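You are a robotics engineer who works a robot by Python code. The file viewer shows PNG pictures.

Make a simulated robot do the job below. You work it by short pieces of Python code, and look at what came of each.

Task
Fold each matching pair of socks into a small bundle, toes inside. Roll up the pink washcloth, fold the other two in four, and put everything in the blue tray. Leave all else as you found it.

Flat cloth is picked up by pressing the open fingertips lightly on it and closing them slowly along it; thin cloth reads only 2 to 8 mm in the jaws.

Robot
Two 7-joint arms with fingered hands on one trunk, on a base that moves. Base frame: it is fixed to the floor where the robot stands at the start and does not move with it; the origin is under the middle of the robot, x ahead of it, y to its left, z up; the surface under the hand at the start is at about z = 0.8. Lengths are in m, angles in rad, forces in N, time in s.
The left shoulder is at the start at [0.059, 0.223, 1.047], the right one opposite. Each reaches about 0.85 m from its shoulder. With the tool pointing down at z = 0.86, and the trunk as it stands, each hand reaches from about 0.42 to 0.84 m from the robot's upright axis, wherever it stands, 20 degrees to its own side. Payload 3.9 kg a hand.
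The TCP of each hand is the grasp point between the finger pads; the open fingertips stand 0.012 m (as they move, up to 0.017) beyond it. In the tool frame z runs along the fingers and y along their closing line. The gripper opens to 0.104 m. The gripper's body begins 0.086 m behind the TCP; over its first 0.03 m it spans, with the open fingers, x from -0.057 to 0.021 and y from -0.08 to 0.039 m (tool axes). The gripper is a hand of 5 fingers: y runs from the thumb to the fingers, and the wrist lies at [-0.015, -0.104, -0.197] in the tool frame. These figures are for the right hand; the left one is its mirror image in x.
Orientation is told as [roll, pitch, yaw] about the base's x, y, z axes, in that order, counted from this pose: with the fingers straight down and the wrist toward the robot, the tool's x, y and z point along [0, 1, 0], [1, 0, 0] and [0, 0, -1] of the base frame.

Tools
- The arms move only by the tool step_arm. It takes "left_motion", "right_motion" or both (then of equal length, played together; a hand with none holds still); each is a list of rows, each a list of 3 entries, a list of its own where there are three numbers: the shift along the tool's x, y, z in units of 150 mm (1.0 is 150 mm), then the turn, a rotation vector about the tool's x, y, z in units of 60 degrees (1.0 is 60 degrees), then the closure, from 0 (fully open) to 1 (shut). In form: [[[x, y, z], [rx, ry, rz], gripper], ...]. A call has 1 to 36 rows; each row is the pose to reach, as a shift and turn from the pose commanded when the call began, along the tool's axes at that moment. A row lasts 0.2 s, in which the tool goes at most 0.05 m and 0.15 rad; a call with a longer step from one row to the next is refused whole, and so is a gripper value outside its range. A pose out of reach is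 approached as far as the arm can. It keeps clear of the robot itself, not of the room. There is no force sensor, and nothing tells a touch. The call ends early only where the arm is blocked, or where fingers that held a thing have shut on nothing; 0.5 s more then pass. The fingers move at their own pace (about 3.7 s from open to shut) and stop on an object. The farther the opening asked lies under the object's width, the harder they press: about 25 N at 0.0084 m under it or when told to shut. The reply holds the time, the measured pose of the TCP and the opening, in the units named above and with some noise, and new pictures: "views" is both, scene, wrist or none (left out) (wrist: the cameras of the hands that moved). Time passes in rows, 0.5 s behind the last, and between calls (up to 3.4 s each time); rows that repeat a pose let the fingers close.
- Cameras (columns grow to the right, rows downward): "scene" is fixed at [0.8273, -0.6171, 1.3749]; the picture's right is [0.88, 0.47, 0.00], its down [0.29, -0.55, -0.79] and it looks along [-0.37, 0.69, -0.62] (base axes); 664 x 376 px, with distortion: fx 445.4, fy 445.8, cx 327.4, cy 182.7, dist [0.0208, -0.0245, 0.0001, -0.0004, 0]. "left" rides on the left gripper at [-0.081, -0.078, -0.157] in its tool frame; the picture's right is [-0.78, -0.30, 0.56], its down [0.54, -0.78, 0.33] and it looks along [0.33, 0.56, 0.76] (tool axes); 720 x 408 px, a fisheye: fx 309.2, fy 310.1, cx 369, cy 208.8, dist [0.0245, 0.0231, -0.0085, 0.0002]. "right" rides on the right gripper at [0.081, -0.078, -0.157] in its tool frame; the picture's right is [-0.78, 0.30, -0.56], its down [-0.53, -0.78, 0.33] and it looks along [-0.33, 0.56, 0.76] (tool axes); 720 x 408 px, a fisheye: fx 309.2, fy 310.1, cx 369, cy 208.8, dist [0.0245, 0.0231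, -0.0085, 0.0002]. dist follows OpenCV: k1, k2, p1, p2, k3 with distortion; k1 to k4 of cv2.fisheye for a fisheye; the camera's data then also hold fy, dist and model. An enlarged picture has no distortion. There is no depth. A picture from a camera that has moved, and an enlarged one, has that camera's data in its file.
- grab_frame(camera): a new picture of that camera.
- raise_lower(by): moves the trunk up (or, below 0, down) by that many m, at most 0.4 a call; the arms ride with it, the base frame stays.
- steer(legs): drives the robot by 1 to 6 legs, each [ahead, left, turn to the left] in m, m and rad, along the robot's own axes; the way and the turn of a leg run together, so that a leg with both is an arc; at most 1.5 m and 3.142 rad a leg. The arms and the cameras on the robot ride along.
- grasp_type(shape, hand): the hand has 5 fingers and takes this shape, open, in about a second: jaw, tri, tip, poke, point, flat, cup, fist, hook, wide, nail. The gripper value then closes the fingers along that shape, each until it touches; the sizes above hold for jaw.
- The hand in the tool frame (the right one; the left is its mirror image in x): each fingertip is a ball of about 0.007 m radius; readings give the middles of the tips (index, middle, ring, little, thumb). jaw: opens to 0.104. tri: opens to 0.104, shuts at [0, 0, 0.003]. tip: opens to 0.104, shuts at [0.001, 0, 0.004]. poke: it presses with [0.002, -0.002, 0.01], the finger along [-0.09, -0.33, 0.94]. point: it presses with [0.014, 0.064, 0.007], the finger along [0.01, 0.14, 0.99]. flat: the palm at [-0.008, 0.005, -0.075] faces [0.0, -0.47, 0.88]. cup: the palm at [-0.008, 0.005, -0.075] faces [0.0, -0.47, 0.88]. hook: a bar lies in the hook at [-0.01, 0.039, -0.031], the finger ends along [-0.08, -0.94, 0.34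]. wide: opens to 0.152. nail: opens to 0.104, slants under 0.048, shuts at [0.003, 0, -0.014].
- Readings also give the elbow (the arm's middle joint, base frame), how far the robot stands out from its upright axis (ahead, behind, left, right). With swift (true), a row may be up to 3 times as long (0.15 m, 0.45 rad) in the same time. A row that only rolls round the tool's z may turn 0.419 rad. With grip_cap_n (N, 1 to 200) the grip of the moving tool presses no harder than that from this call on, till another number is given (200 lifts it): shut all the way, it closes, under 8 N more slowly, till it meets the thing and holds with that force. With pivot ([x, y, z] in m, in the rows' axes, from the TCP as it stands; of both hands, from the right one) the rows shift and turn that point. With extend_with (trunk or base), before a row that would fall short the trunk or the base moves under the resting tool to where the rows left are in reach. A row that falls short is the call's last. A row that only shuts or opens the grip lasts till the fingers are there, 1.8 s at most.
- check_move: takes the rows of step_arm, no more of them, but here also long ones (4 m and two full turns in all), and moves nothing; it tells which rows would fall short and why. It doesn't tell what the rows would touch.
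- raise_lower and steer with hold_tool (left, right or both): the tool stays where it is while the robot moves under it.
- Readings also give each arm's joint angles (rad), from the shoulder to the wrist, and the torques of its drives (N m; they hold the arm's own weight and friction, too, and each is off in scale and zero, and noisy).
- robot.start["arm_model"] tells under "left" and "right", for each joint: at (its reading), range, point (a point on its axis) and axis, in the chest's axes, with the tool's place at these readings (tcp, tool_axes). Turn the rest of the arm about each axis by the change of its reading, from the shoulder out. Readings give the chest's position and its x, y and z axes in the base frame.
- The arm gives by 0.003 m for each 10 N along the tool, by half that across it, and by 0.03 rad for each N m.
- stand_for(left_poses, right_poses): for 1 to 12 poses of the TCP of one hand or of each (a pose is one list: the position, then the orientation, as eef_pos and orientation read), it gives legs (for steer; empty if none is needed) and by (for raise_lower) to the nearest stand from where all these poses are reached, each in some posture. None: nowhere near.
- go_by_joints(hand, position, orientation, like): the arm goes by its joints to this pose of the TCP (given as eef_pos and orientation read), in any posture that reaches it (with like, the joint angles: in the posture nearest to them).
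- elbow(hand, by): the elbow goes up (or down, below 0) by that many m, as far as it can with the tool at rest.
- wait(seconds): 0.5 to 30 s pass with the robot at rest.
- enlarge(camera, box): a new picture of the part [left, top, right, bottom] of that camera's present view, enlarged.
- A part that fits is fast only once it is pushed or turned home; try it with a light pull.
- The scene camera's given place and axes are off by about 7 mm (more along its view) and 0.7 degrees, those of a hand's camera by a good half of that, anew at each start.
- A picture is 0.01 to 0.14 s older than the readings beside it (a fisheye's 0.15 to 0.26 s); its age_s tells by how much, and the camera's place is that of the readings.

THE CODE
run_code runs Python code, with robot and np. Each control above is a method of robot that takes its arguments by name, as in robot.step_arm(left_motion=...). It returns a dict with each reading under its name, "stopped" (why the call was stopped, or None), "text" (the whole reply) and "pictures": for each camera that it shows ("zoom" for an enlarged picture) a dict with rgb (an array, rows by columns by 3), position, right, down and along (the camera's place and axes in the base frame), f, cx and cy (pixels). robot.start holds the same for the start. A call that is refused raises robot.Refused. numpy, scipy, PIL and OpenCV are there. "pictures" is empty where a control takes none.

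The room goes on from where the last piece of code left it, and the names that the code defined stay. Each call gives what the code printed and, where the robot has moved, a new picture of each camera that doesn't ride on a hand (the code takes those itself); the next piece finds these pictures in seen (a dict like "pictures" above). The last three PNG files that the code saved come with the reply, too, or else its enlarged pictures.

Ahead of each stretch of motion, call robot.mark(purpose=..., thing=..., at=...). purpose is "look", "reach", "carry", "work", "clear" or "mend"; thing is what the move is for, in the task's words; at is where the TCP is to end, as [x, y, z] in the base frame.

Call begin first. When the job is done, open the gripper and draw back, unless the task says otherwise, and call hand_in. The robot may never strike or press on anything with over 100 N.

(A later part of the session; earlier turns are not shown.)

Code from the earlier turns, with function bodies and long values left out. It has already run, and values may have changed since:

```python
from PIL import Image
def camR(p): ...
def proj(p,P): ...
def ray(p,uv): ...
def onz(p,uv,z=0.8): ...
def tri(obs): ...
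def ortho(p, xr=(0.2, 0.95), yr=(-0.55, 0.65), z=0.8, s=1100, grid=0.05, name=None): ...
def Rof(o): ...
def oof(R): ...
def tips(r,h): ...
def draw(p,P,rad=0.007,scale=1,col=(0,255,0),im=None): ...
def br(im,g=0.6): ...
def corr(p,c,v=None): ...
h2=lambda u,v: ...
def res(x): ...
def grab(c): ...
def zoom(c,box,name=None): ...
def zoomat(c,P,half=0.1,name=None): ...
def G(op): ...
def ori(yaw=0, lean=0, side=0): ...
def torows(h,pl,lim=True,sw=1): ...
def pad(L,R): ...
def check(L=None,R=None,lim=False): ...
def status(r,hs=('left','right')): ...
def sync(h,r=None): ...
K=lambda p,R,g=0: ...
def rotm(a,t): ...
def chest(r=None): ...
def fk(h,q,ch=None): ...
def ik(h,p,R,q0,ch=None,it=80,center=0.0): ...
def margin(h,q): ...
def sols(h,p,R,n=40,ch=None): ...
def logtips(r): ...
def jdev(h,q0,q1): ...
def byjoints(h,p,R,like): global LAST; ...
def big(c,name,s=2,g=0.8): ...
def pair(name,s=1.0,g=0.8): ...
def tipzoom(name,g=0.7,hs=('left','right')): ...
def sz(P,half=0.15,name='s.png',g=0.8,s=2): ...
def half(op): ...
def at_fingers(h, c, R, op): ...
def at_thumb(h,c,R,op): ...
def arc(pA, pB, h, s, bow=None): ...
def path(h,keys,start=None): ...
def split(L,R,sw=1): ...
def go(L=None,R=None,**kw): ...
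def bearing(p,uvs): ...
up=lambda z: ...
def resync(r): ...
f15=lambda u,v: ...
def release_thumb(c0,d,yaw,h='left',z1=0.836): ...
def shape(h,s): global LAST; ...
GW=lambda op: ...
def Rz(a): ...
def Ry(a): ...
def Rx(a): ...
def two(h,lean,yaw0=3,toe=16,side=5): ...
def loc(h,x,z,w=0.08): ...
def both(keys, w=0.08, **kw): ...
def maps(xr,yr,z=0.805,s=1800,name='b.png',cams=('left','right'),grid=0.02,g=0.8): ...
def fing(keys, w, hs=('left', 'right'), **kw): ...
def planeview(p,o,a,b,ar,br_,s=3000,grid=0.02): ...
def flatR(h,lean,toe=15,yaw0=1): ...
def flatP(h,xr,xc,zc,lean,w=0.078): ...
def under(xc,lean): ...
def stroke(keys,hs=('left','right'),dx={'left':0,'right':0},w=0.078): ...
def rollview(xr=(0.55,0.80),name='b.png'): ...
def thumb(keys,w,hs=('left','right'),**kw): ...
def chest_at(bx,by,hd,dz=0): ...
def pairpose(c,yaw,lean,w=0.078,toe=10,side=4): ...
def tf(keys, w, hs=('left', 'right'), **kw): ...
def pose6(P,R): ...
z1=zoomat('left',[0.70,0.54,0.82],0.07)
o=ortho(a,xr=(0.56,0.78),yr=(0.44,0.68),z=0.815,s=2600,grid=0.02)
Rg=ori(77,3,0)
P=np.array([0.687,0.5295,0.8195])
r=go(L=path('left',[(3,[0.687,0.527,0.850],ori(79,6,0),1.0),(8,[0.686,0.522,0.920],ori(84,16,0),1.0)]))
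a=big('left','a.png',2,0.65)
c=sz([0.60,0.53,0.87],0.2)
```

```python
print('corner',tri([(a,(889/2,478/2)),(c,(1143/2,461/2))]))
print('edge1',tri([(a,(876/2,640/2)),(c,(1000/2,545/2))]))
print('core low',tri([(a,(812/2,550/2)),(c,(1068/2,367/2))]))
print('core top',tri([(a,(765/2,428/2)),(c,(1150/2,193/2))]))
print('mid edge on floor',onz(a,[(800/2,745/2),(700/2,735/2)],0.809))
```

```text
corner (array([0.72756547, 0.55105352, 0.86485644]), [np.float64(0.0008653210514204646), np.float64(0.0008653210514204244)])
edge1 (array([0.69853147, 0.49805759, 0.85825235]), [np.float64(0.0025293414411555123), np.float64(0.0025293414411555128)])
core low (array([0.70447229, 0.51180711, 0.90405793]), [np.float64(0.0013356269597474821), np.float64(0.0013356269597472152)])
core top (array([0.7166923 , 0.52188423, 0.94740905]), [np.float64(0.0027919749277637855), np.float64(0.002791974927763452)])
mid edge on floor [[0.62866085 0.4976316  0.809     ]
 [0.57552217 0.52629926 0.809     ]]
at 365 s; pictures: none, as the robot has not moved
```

```python
L=path('left',[(4,[0.686,0.508,0.893],ori(82,-2,0),1.0),(7,[0.688,0.520,0.872],ori(83,-8,0),1.0),(11,[0.692,0.555,0.860],ori(87,-4,0),1.0),(15,[0.697,0.585,0.843],ori(92,8,0),1.0),(19,[0.700,0.599,0.828],ori(95,22,0),1.0)])
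t=check(L=L)
```

```text
every row is in reach
left fingertips at the last pose, as now bent (base frame): [[0.708, 0.613, 0.83], [0.69, 0.612, 0.83], [0.678, 0.568, 0.886], [0.666, 0.564, 0.892], [0.701, 0.59, 0.822]]
at 365 s; pictures: scene
```

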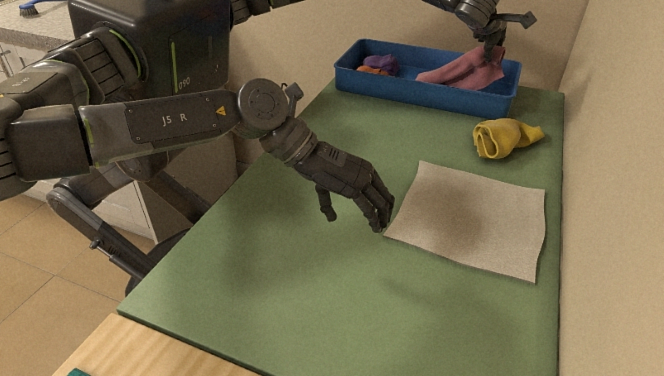

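```python
robot.mark(purpose='mend',thing='pink washcloth',at=[0.70,0.599,0.828])
r=go(L=L)
a=big('left','a.png',2,0.65)
c=sz([0.60,0.56,0.84],0.2)
```

```text
left [0.7004 0.5989 0.8282] err mm [ 0.4 -0.1  0.2] rot [0.003 0.    0.002] open 0.0092 q [ 1.7   0.32 -2.01  0.32  0.95 -1.46  1.72] tq [18.53, 1.14, 0.73, -2.62, -1.01, -0.28, 0.07]
t 370.1 stopped None chest [0.0722, 0.0455, 1.051]
at 370 s; pictures: scene, a.png, s.png
```

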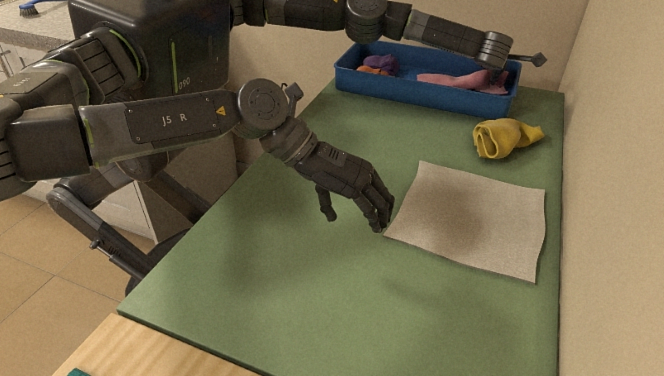

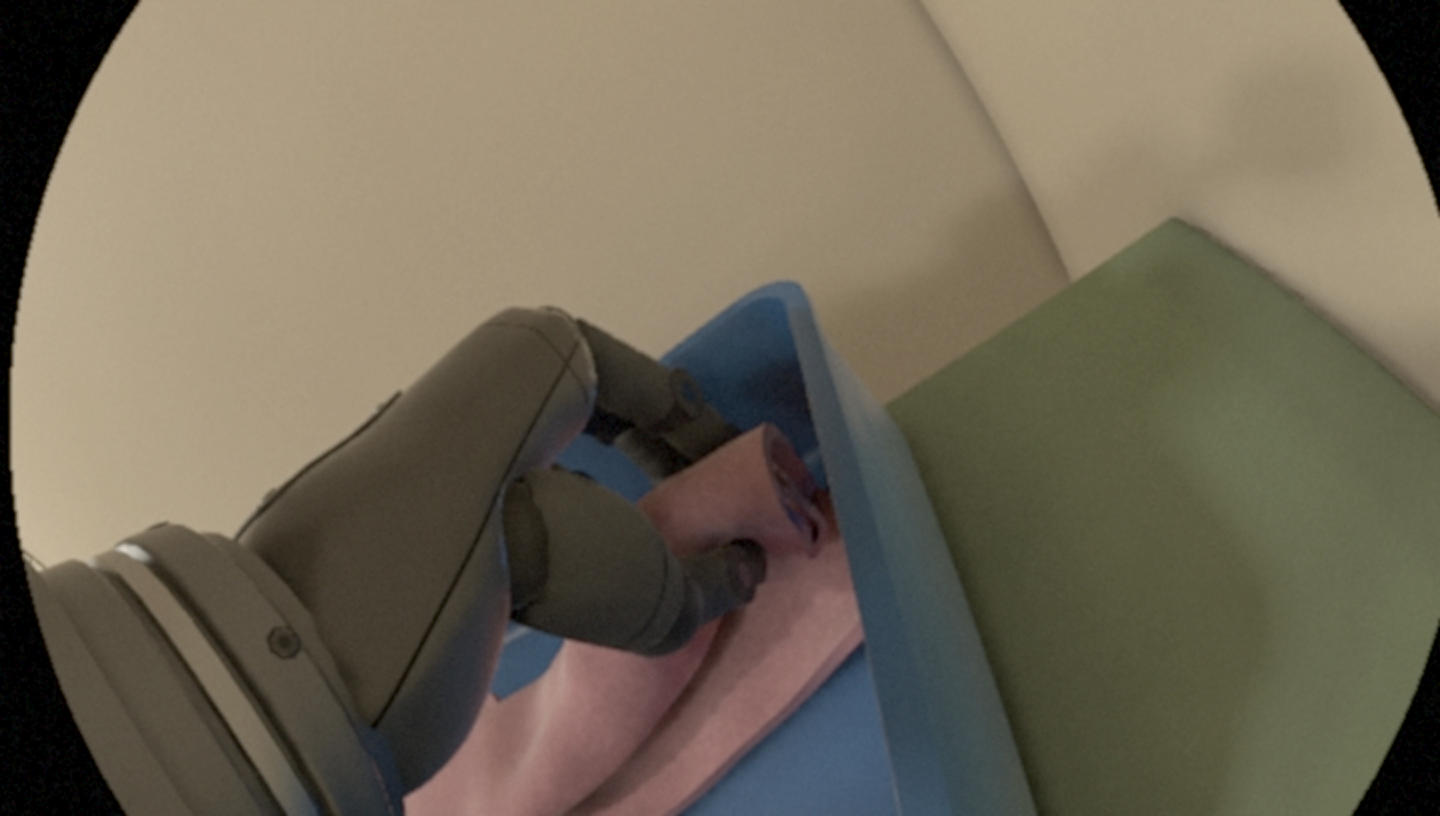

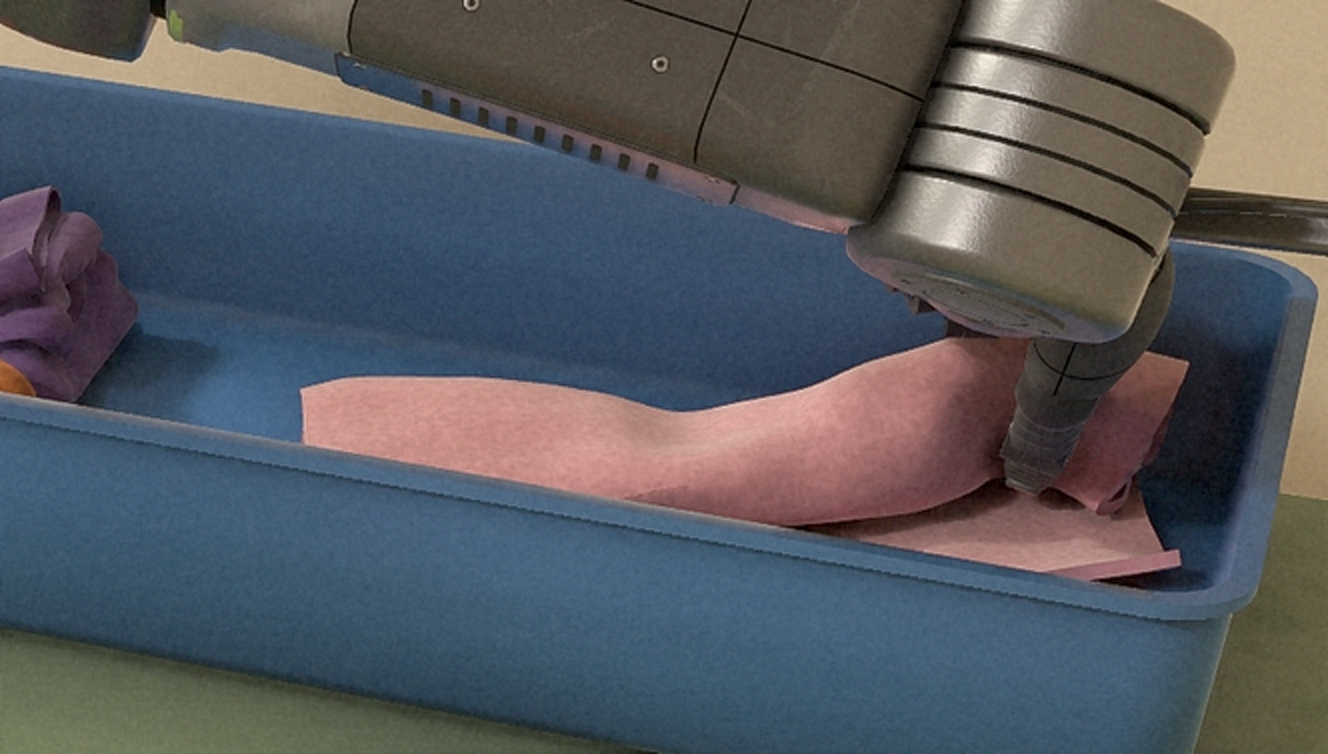

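```python
L=path('left',[(1,None,None,G(0.012)),(5,[0.700,0.587,0.829],ori(95,23,0),G(0.034)),(9,[0.698,0.566,0.842],ori(94,22,0),G(0.056)),(12,[0.680,0.548,0.875],ori(93,14,0),G(0.066)),(18,[0.56,0.545,0.895],ori(95,4,0),G(0.07))])
t=check(L=L)
r=go(L=L)
a=big('left','a.png',2,0.65)
c=sz([0.60,0.56,0.84],0.2)
o=ortho(a,xr=(0.44,0.78),yr=(0.44,0.68),z=0.818,s=2400,grid=0.02); Image.fromarray(br(o,0.65)).save('b.png')
```

```text
every row is in reach
left fingertips at the last pose, as now bent (base frame): [[0.568, 0.558, 0.891], [0.55, 0.557, 0.891], [0.536, 0.534, 0.959], [0.524, 0.531, 0.965], [0.56, 0.536, 0.892]]
left [0.5603 0.545  0.894 ] err mm [ 0.3  0.  -1. ] rot [ 0.002 -0.002 -0.003] open 0.0711 q [ 2.1   0.94 -1.99  1.51  1.16 -1.82  2.05] tq [12.74, -2.76, 6.28, -1.64, -0.66, -0.46, -0.03]
t 375.1 stopped None chest [0.0709, 0.0458, 1.0523]
at 375 s; pictures: scene, a.png, s.png, b.png
```

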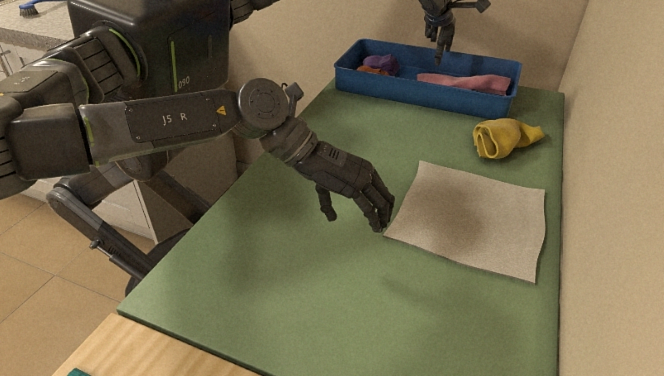

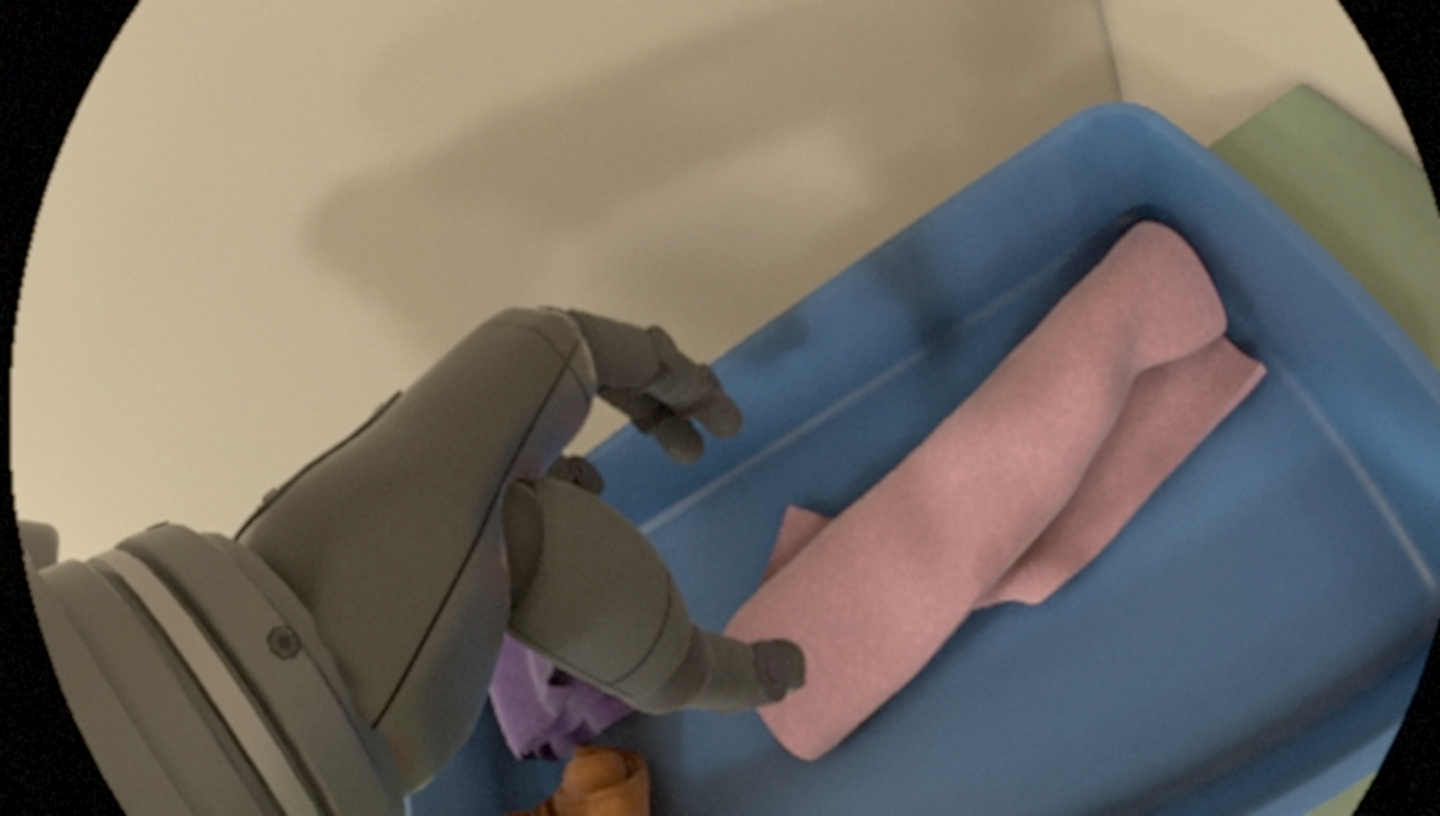

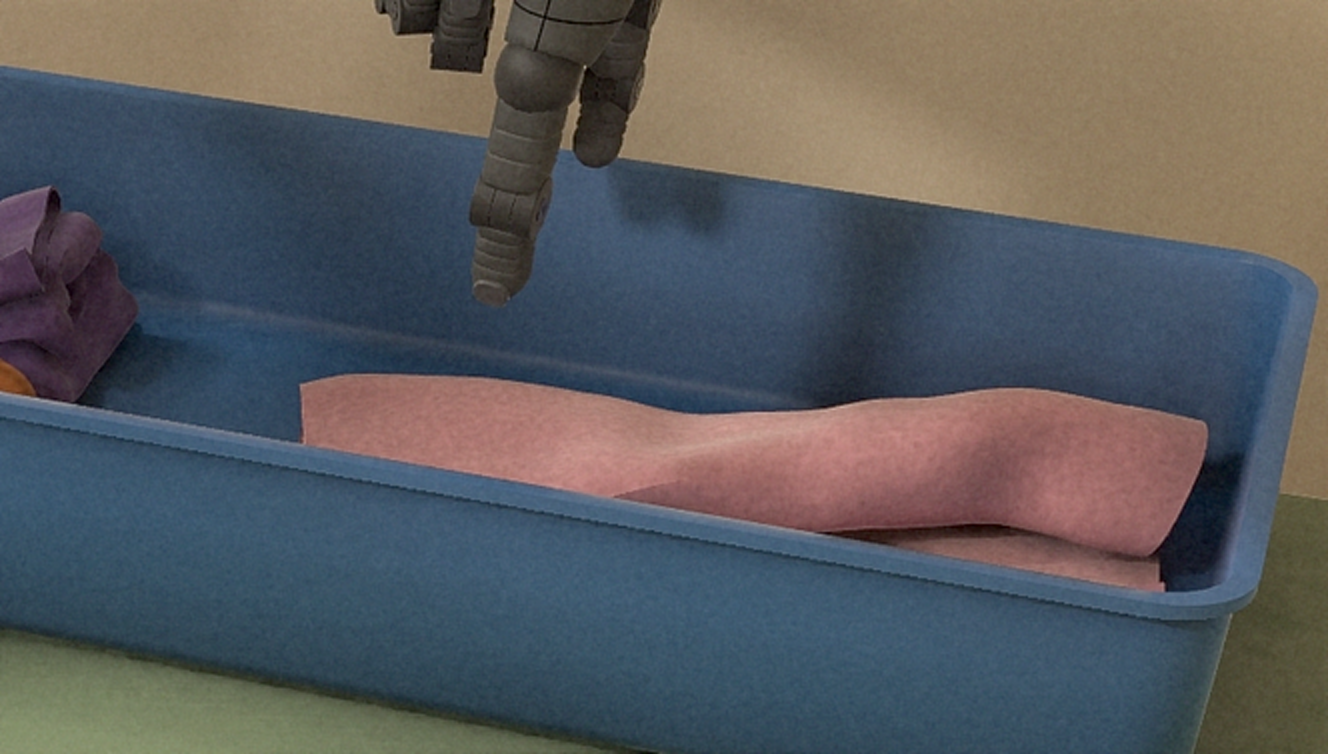

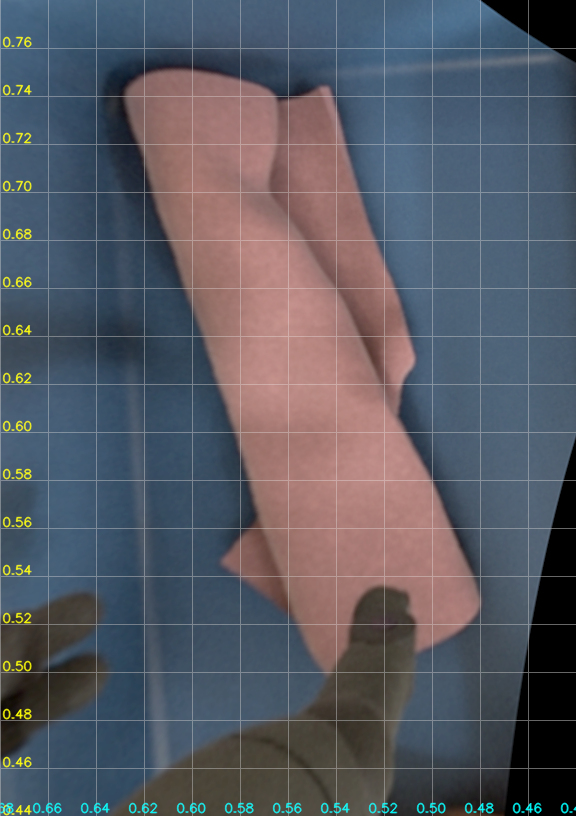

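```python
Rg=ori(107,2,0); P=np.array([0.5365,0.521,0.821])
robot.mark(purpose='mend',thing='pink washcloth',at=P.tolist())
L=path('left',[(4,P+up(0.022),Rg,G(0.076)),(7,P,Rg,G(0.074)),(17,None,None,G(0.027)),(19,P+up(0.003),None,G(0.019)),(23,None,None,1.0),(25,None,None,1.0)])
t=check(L=L+path('left',[(8,[0.535,0.52,0.915],ori(103,6,0),1.0)],start=dict(p=P,R=Rg,g=1.0)))
if 'every row' in t['text']:
    r=go(L=L,grip_cap_n=6)
    print(np.round(tips(r,'left'),4))
    a=big('left','a.png',2,0.65)
    c=sz([0.60,0.55,0.84],0.2)
```

```text
every row is in reach
left fingertips at the last pose, as now bent (base frame): [[0.535, 0.563, 0.915], [0.517, 0.558, 0.915], [0.514, 0.501, 0.969], [0.503, 0.497, 0.975], [0.545, 0.478, 0.907]]
left [0.5365 0.5205 0.8238] err mm [ 0.  -0.5 -0.2] rot [ 0.003 -0.002 -0.006] open 0.0186 q [ 1.97  0.92 -1.99  1.54  1.24 -1.83  2.36] tq [11.76, -1.61, 5.73, -0.98, -0.44, -0.55, 0.03]
t 381.4 stopped None chest [0.0713, 0.0458, 1.051]
[[0.5406 0.5377 0.8214]
 [0.5235 0.5324 0.821 ]
 [0.5149 0.5065 0.8903]
 [0.504  0.5015 0.8943]
 [0.5403 0.5101 0.8226]]
at 381 s; pictures: scene, a.png, s.png
```

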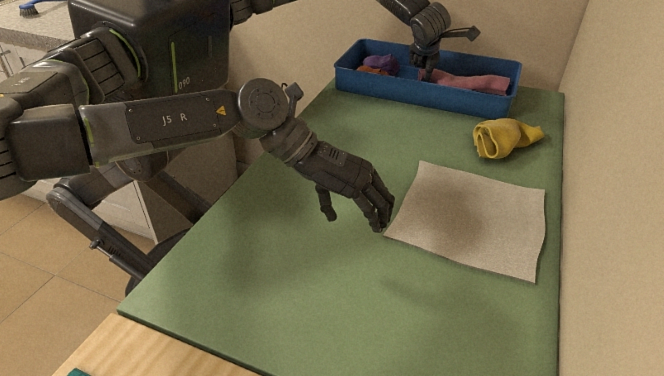

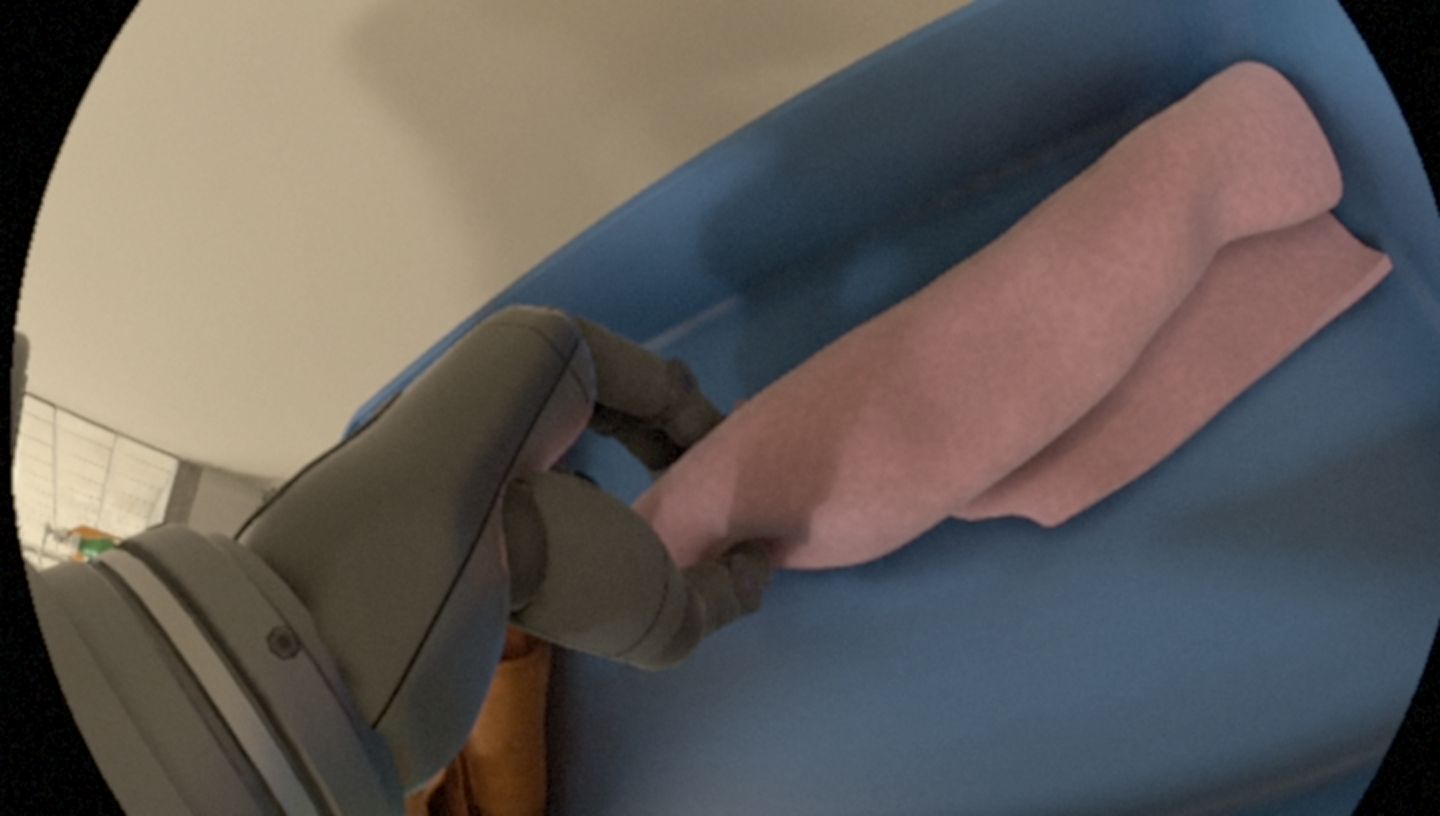

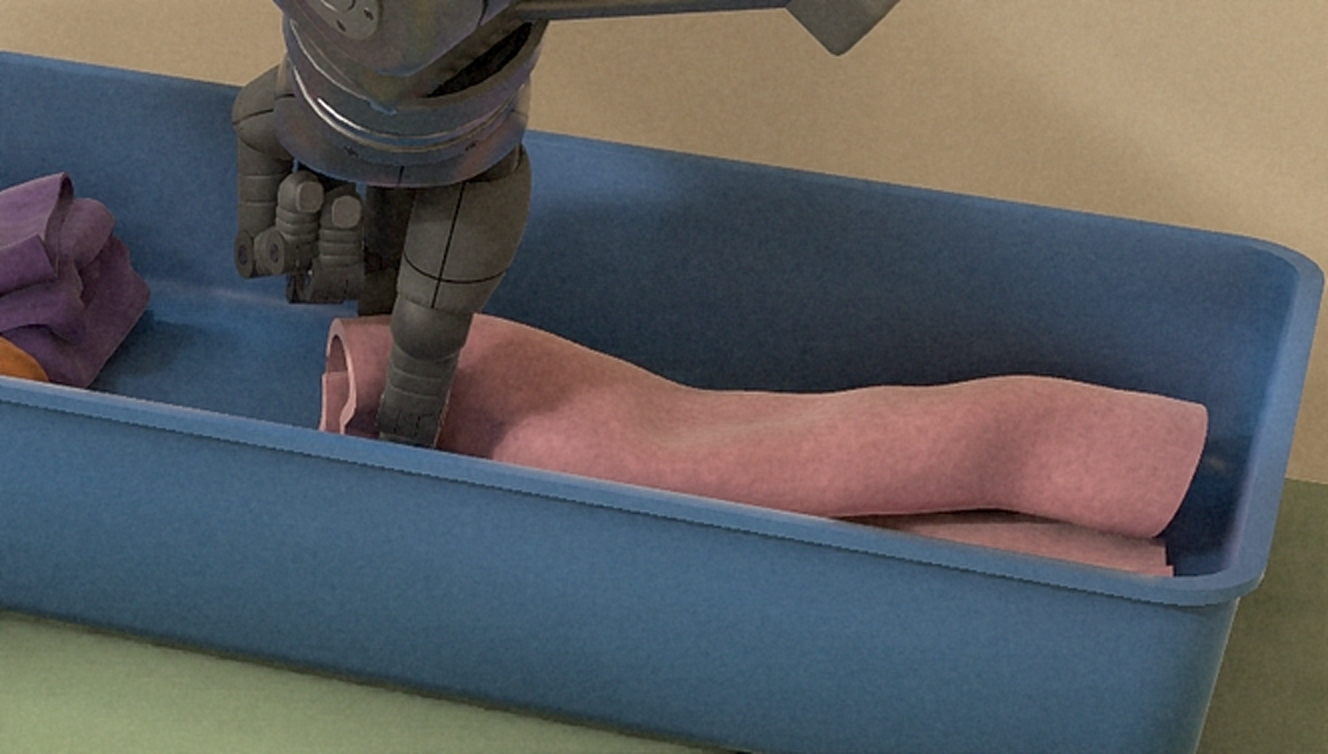

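```python
r=go(L=path('left',[(3,[0.538,0.521,0.850],ori(106,2,0),1.0),(8,[0.544,0.522,0.912],ori(104,0,0),1.0)]))
a=big('left','a.png',2,0.65)
c=sz([0.60,0.53,0.87],0.2)
```

```text
left [0.5442 0.5217 0.9113] err mm [ 0.2 -0.3 -0.7] rot [-0.004  0.001  0.002] open 0.0185 q [ 2.19  0.92 -2.03  1.51  1.34 -1.9   2.2 ] tq [12.73, -3.95, 6.21, -2.26, -0.55, -0.56, -0.05]
t 383.5 stopped None chest [0.0719, 0.046, 1.05]
at 384 s; pictures: scene, a.png, s.png
```

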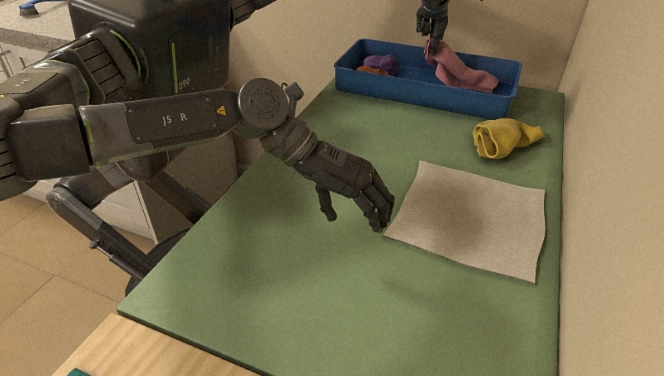

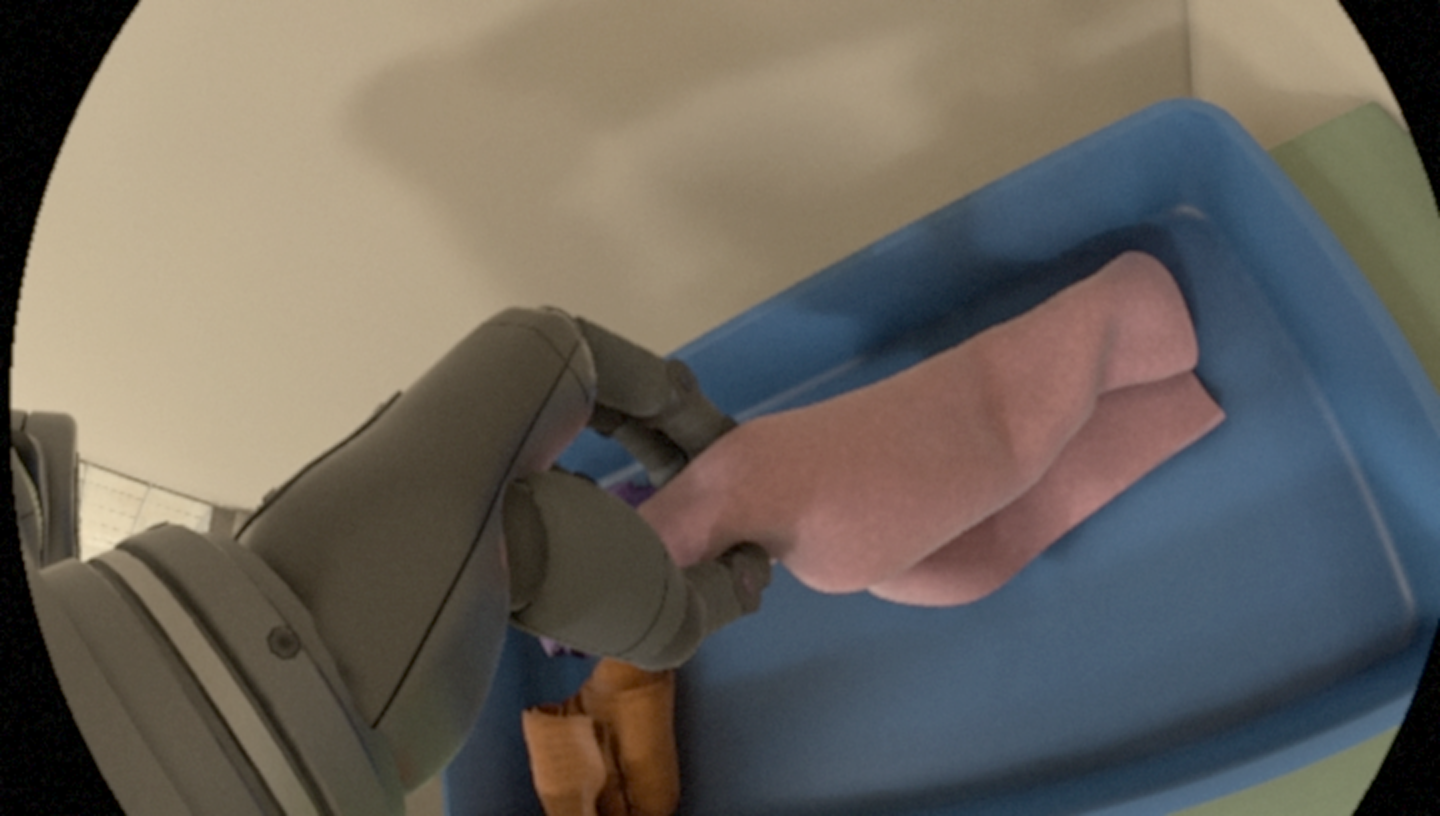

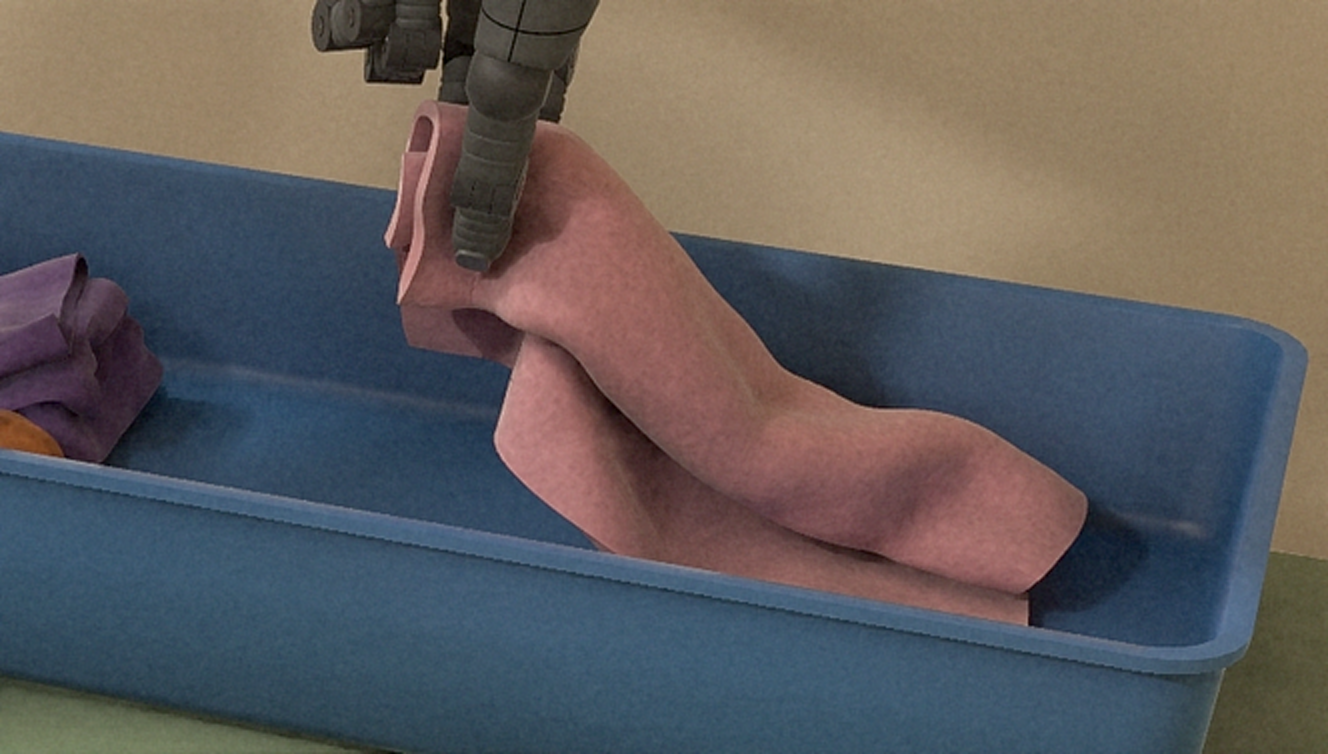

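```python
for yaw,lean,side in [(100,-5,15),(97,-8,25),(95,-10,35)]:
    print(yaw,lean,side,end=' '); 
    t=robot.check_move(left_motion=torows('left',path('left',[(6,[0.530,0.495,0.908],ori(yaw,lean,side),1.0)]),False))['text']; print(t[:300].split('\n')[0])
```

```text
100 -5 15 every row is in reach
97 -8 25 every row is in reach
95 -10 35 every row is in reach
at 384 s; pictures: scene
```

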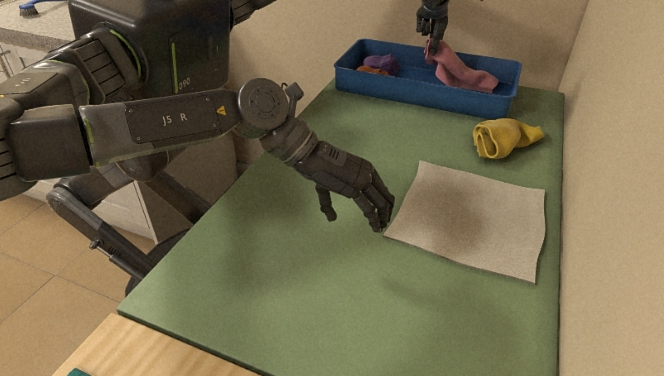

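```python
r=go(L=path('left',[(6,[0.533,0.503,0.903],ori(101,-8,33),1.0)]))
a=big('left','a.png',2,0.65)
c=sz([0.60,0.53,0.87],0.2)
```

```text
left [0.5335 0.5025 0.9024] err mm [ 0.5 -0.5 -0.6] rot [ 0.    -0.002 -0.002] open 0.0185 q [ 2.13  0.63 -2.24  0.99  1.7  -2.02  1.62] tq [15.58, -1.64, 4.04, -2.7, -0.5, -0.6, 0.13]
t 385.4 stopped None chest [0.0724, 0.0457, 1.0501]
at 386 s; pictures: scene, a.png, s.png
```

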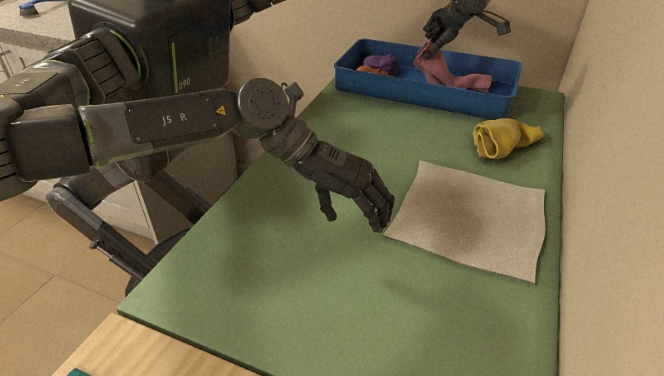

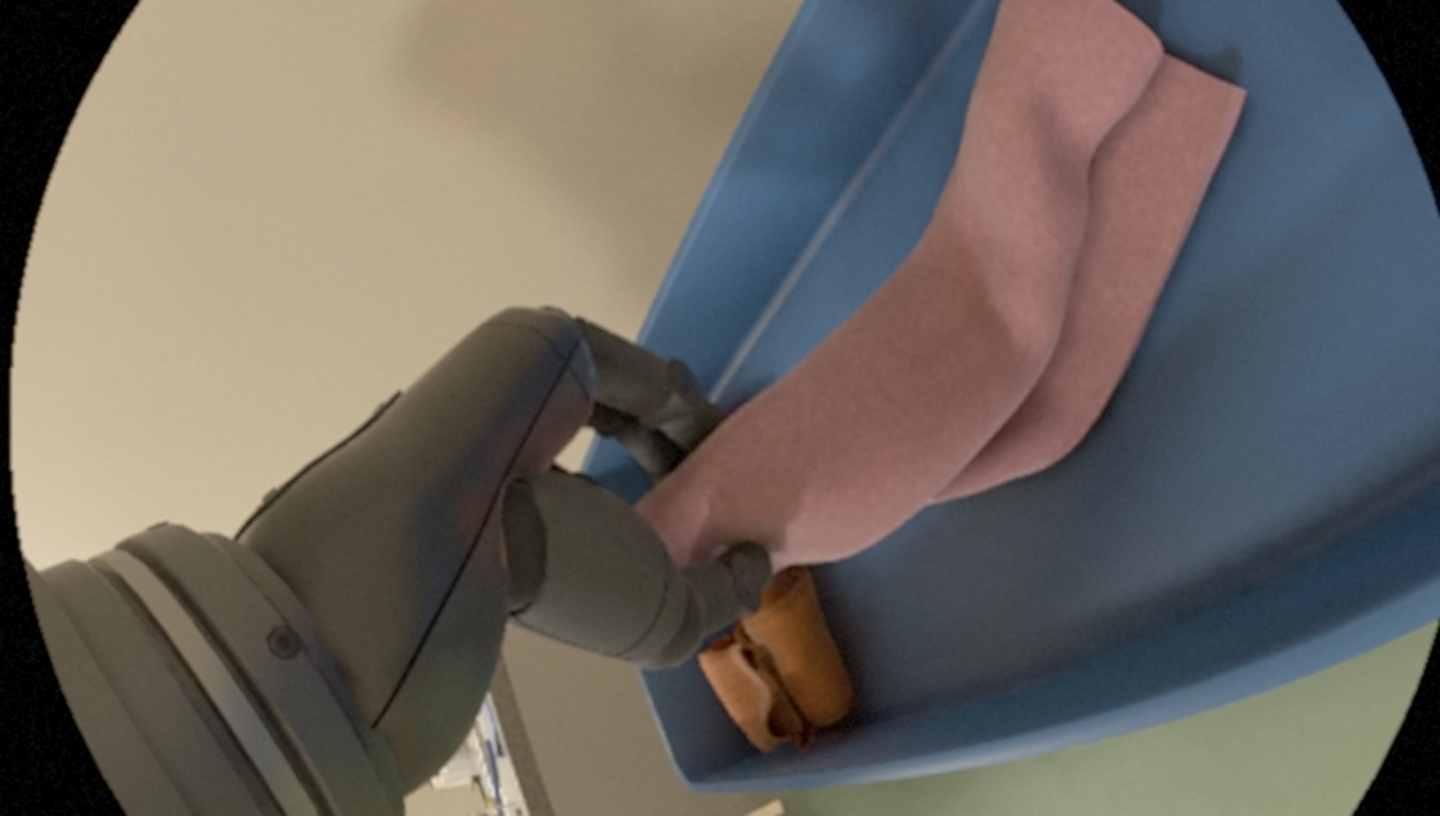

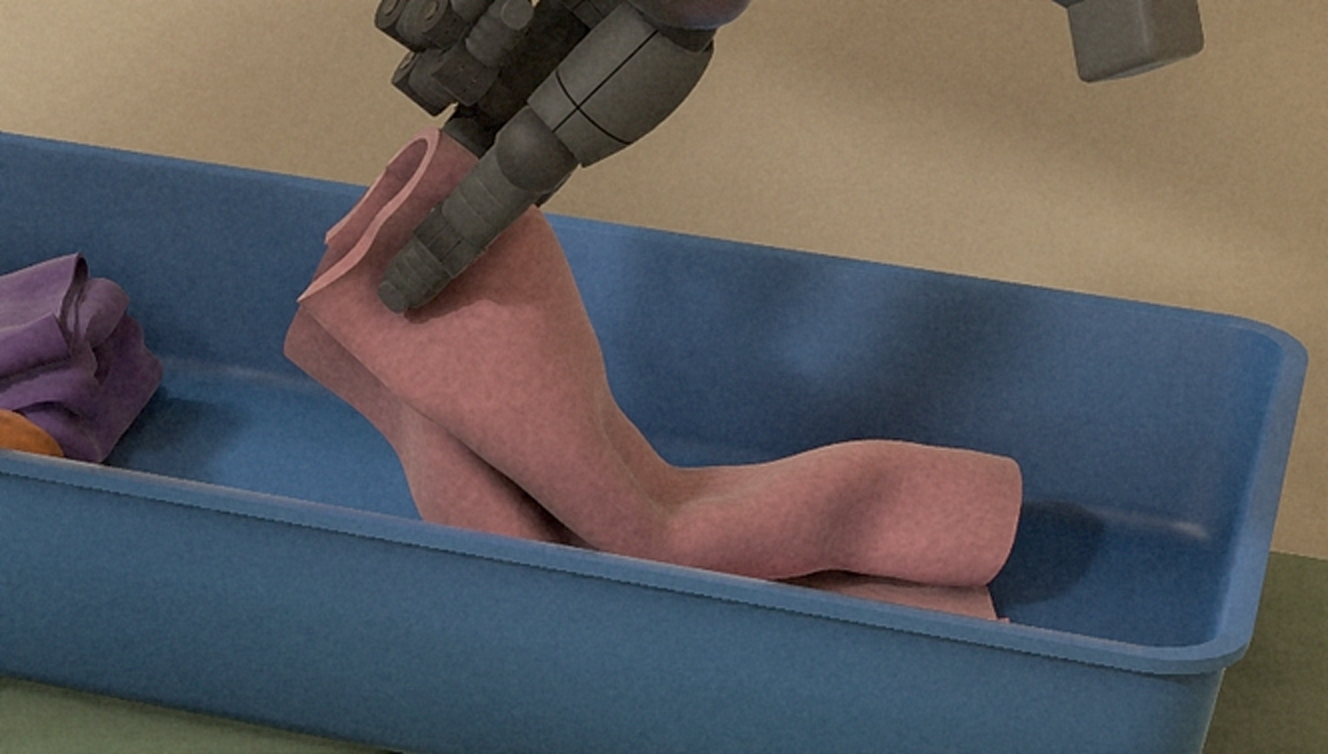

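```python
print('far corner',onz(a,[(1246/2,92/2)],0.81))
L=path('left',[(5,[0.512,0.487,0.852],ori(104,-8,18),1.0),(8,[0.505,0.500,0.838],ori(103,-7,11),1.0),(15,[0.498,0.558,0.834],ori(98,0,7),1.0),(19,[0.497,0.581,0.829],ori(94,16,5),1.0)])
t=check(L=L)
if 'every row' in t['text']:
    r=go(L=L)
    a=big('left','a.png',2,0.65)
    c=sz([0.57,0.55,0.84],0.2)
```

```text
far corner [[0.70527375 0.54009602 0.81      ]]
every row is in reach
left fingertips at the last pose, as now bent (base frame): [[0.505, 0.595, 0.829], [0.487, 0.595, 0.83], [0.48, 0.555, 0.892], [0.469, 0.552, 0.898], [0.499, 0.57, 0.824]]
left [0.4976 0.5804 0.8289] err mm [ 0.6 -0.6 -0.1] rot [ 0.002 -0.002  0.003] open 0.0186 q [ 2.16  0.99 -2.31  1.7   1.06 -1.8   2.22] tq [10.5, -3.33, 5.18, -1.57, -0.71, -0.68, 0.07]
t 389.8 stopped None chest [0.0715, 0.0457, 1.0504]
at 390 s; pictures: scene, a.png, s.png
```

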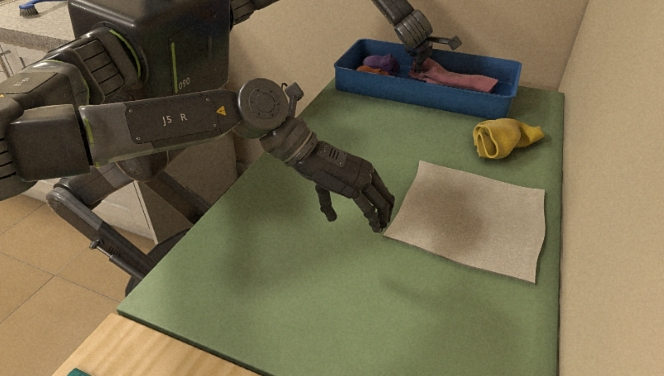

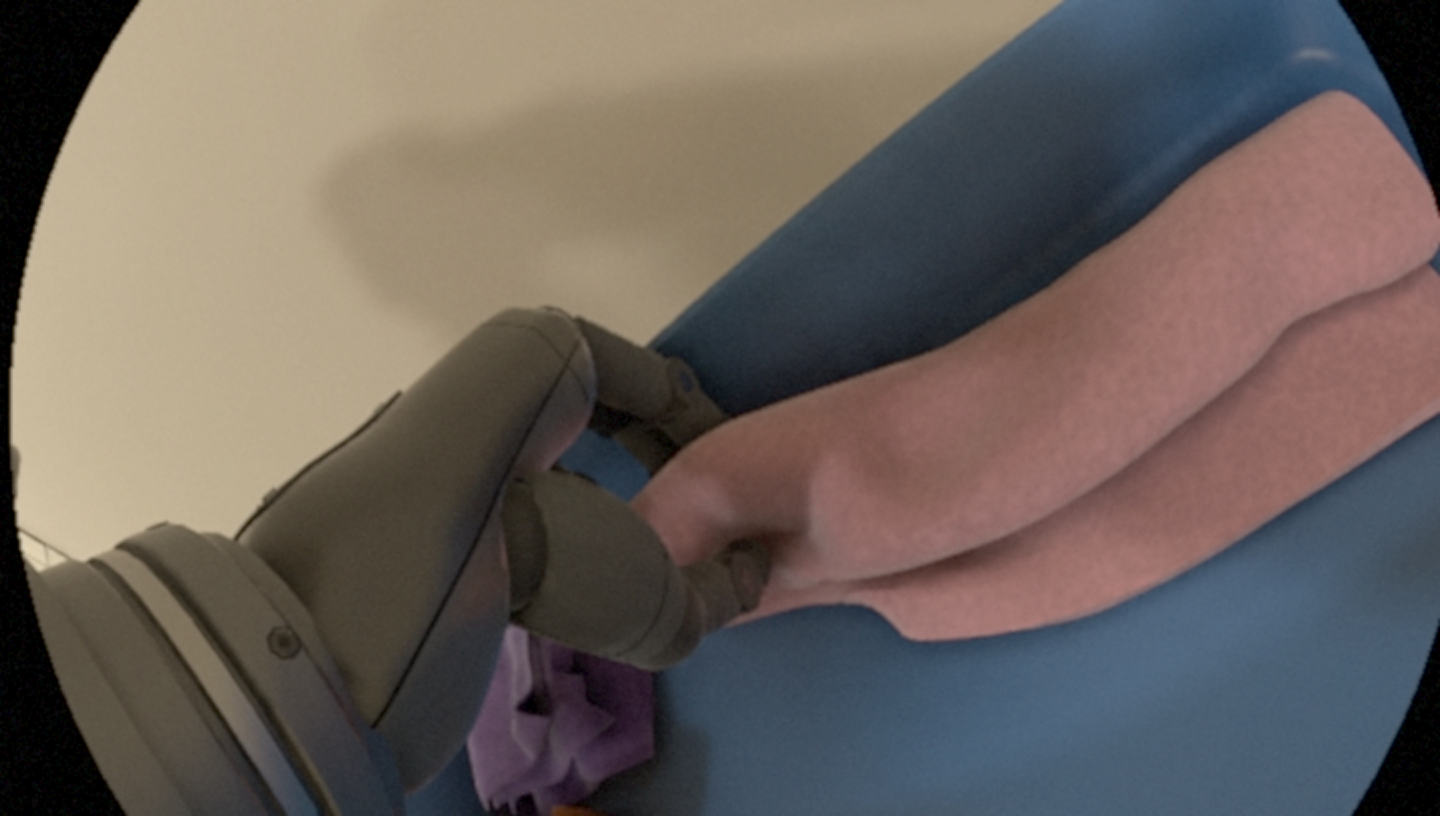

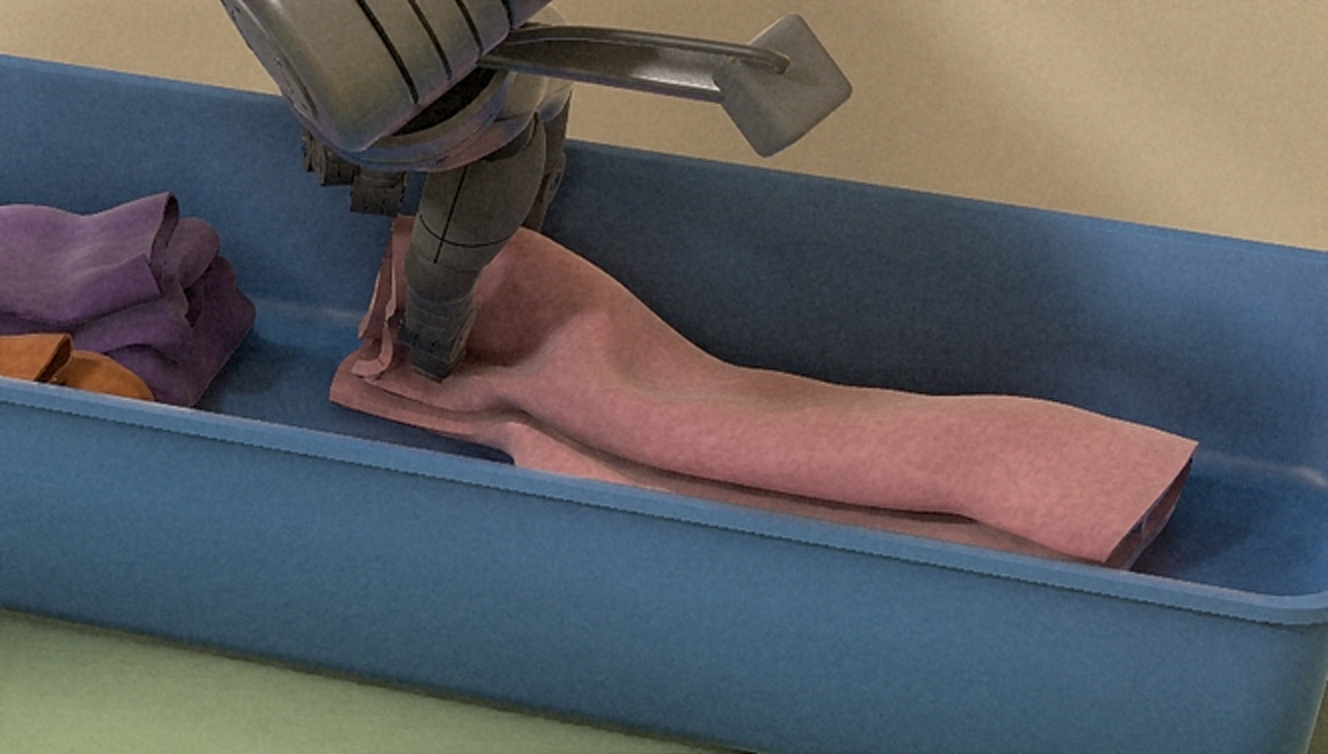

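```python
L=path('left',[(1,None,None,G(0.02)),(4,[0.497,0.572,0.831],ori(94,20,4),G(0.036)),(8,[0.498,0.552,0.844],ori(94,20,2),G(0.056)),(11,[0.515,0.540,0.875],ori(94,12,0),G(0.07)),(14,[0.545,0.555,0.895],ori(94,4,0),G(0.078))])
r=go(L=L)
a=big('left','a.png',2,0.65)
c=sz([0.57,0.56,0.84],0.2)
o=ortho(a,xr=(0.44,0.78),yr=(0.44,0.68),z=0.818,s=2400,grid=0.02); Image.fromarray(br(o,0.65)).save('b.png')
```

```text
left [0.5452 0.5546 0.8949] err mm [ 0.2 -0.4 -0.1] rot [-0.005 -0.003  0.001] open 0.0788 q [ 2.24  0.97 -2.15  1.57  1.22 -1.76  2.06] tq [11.88, -3.87, 6.46, -2.14, -0.75, -0.27, -0.02]
t 393.1 stopped None chest [0.0714, 0.046, 1.0507]
at 393 s; pictures: scene, a.png, s.png, b.png
```

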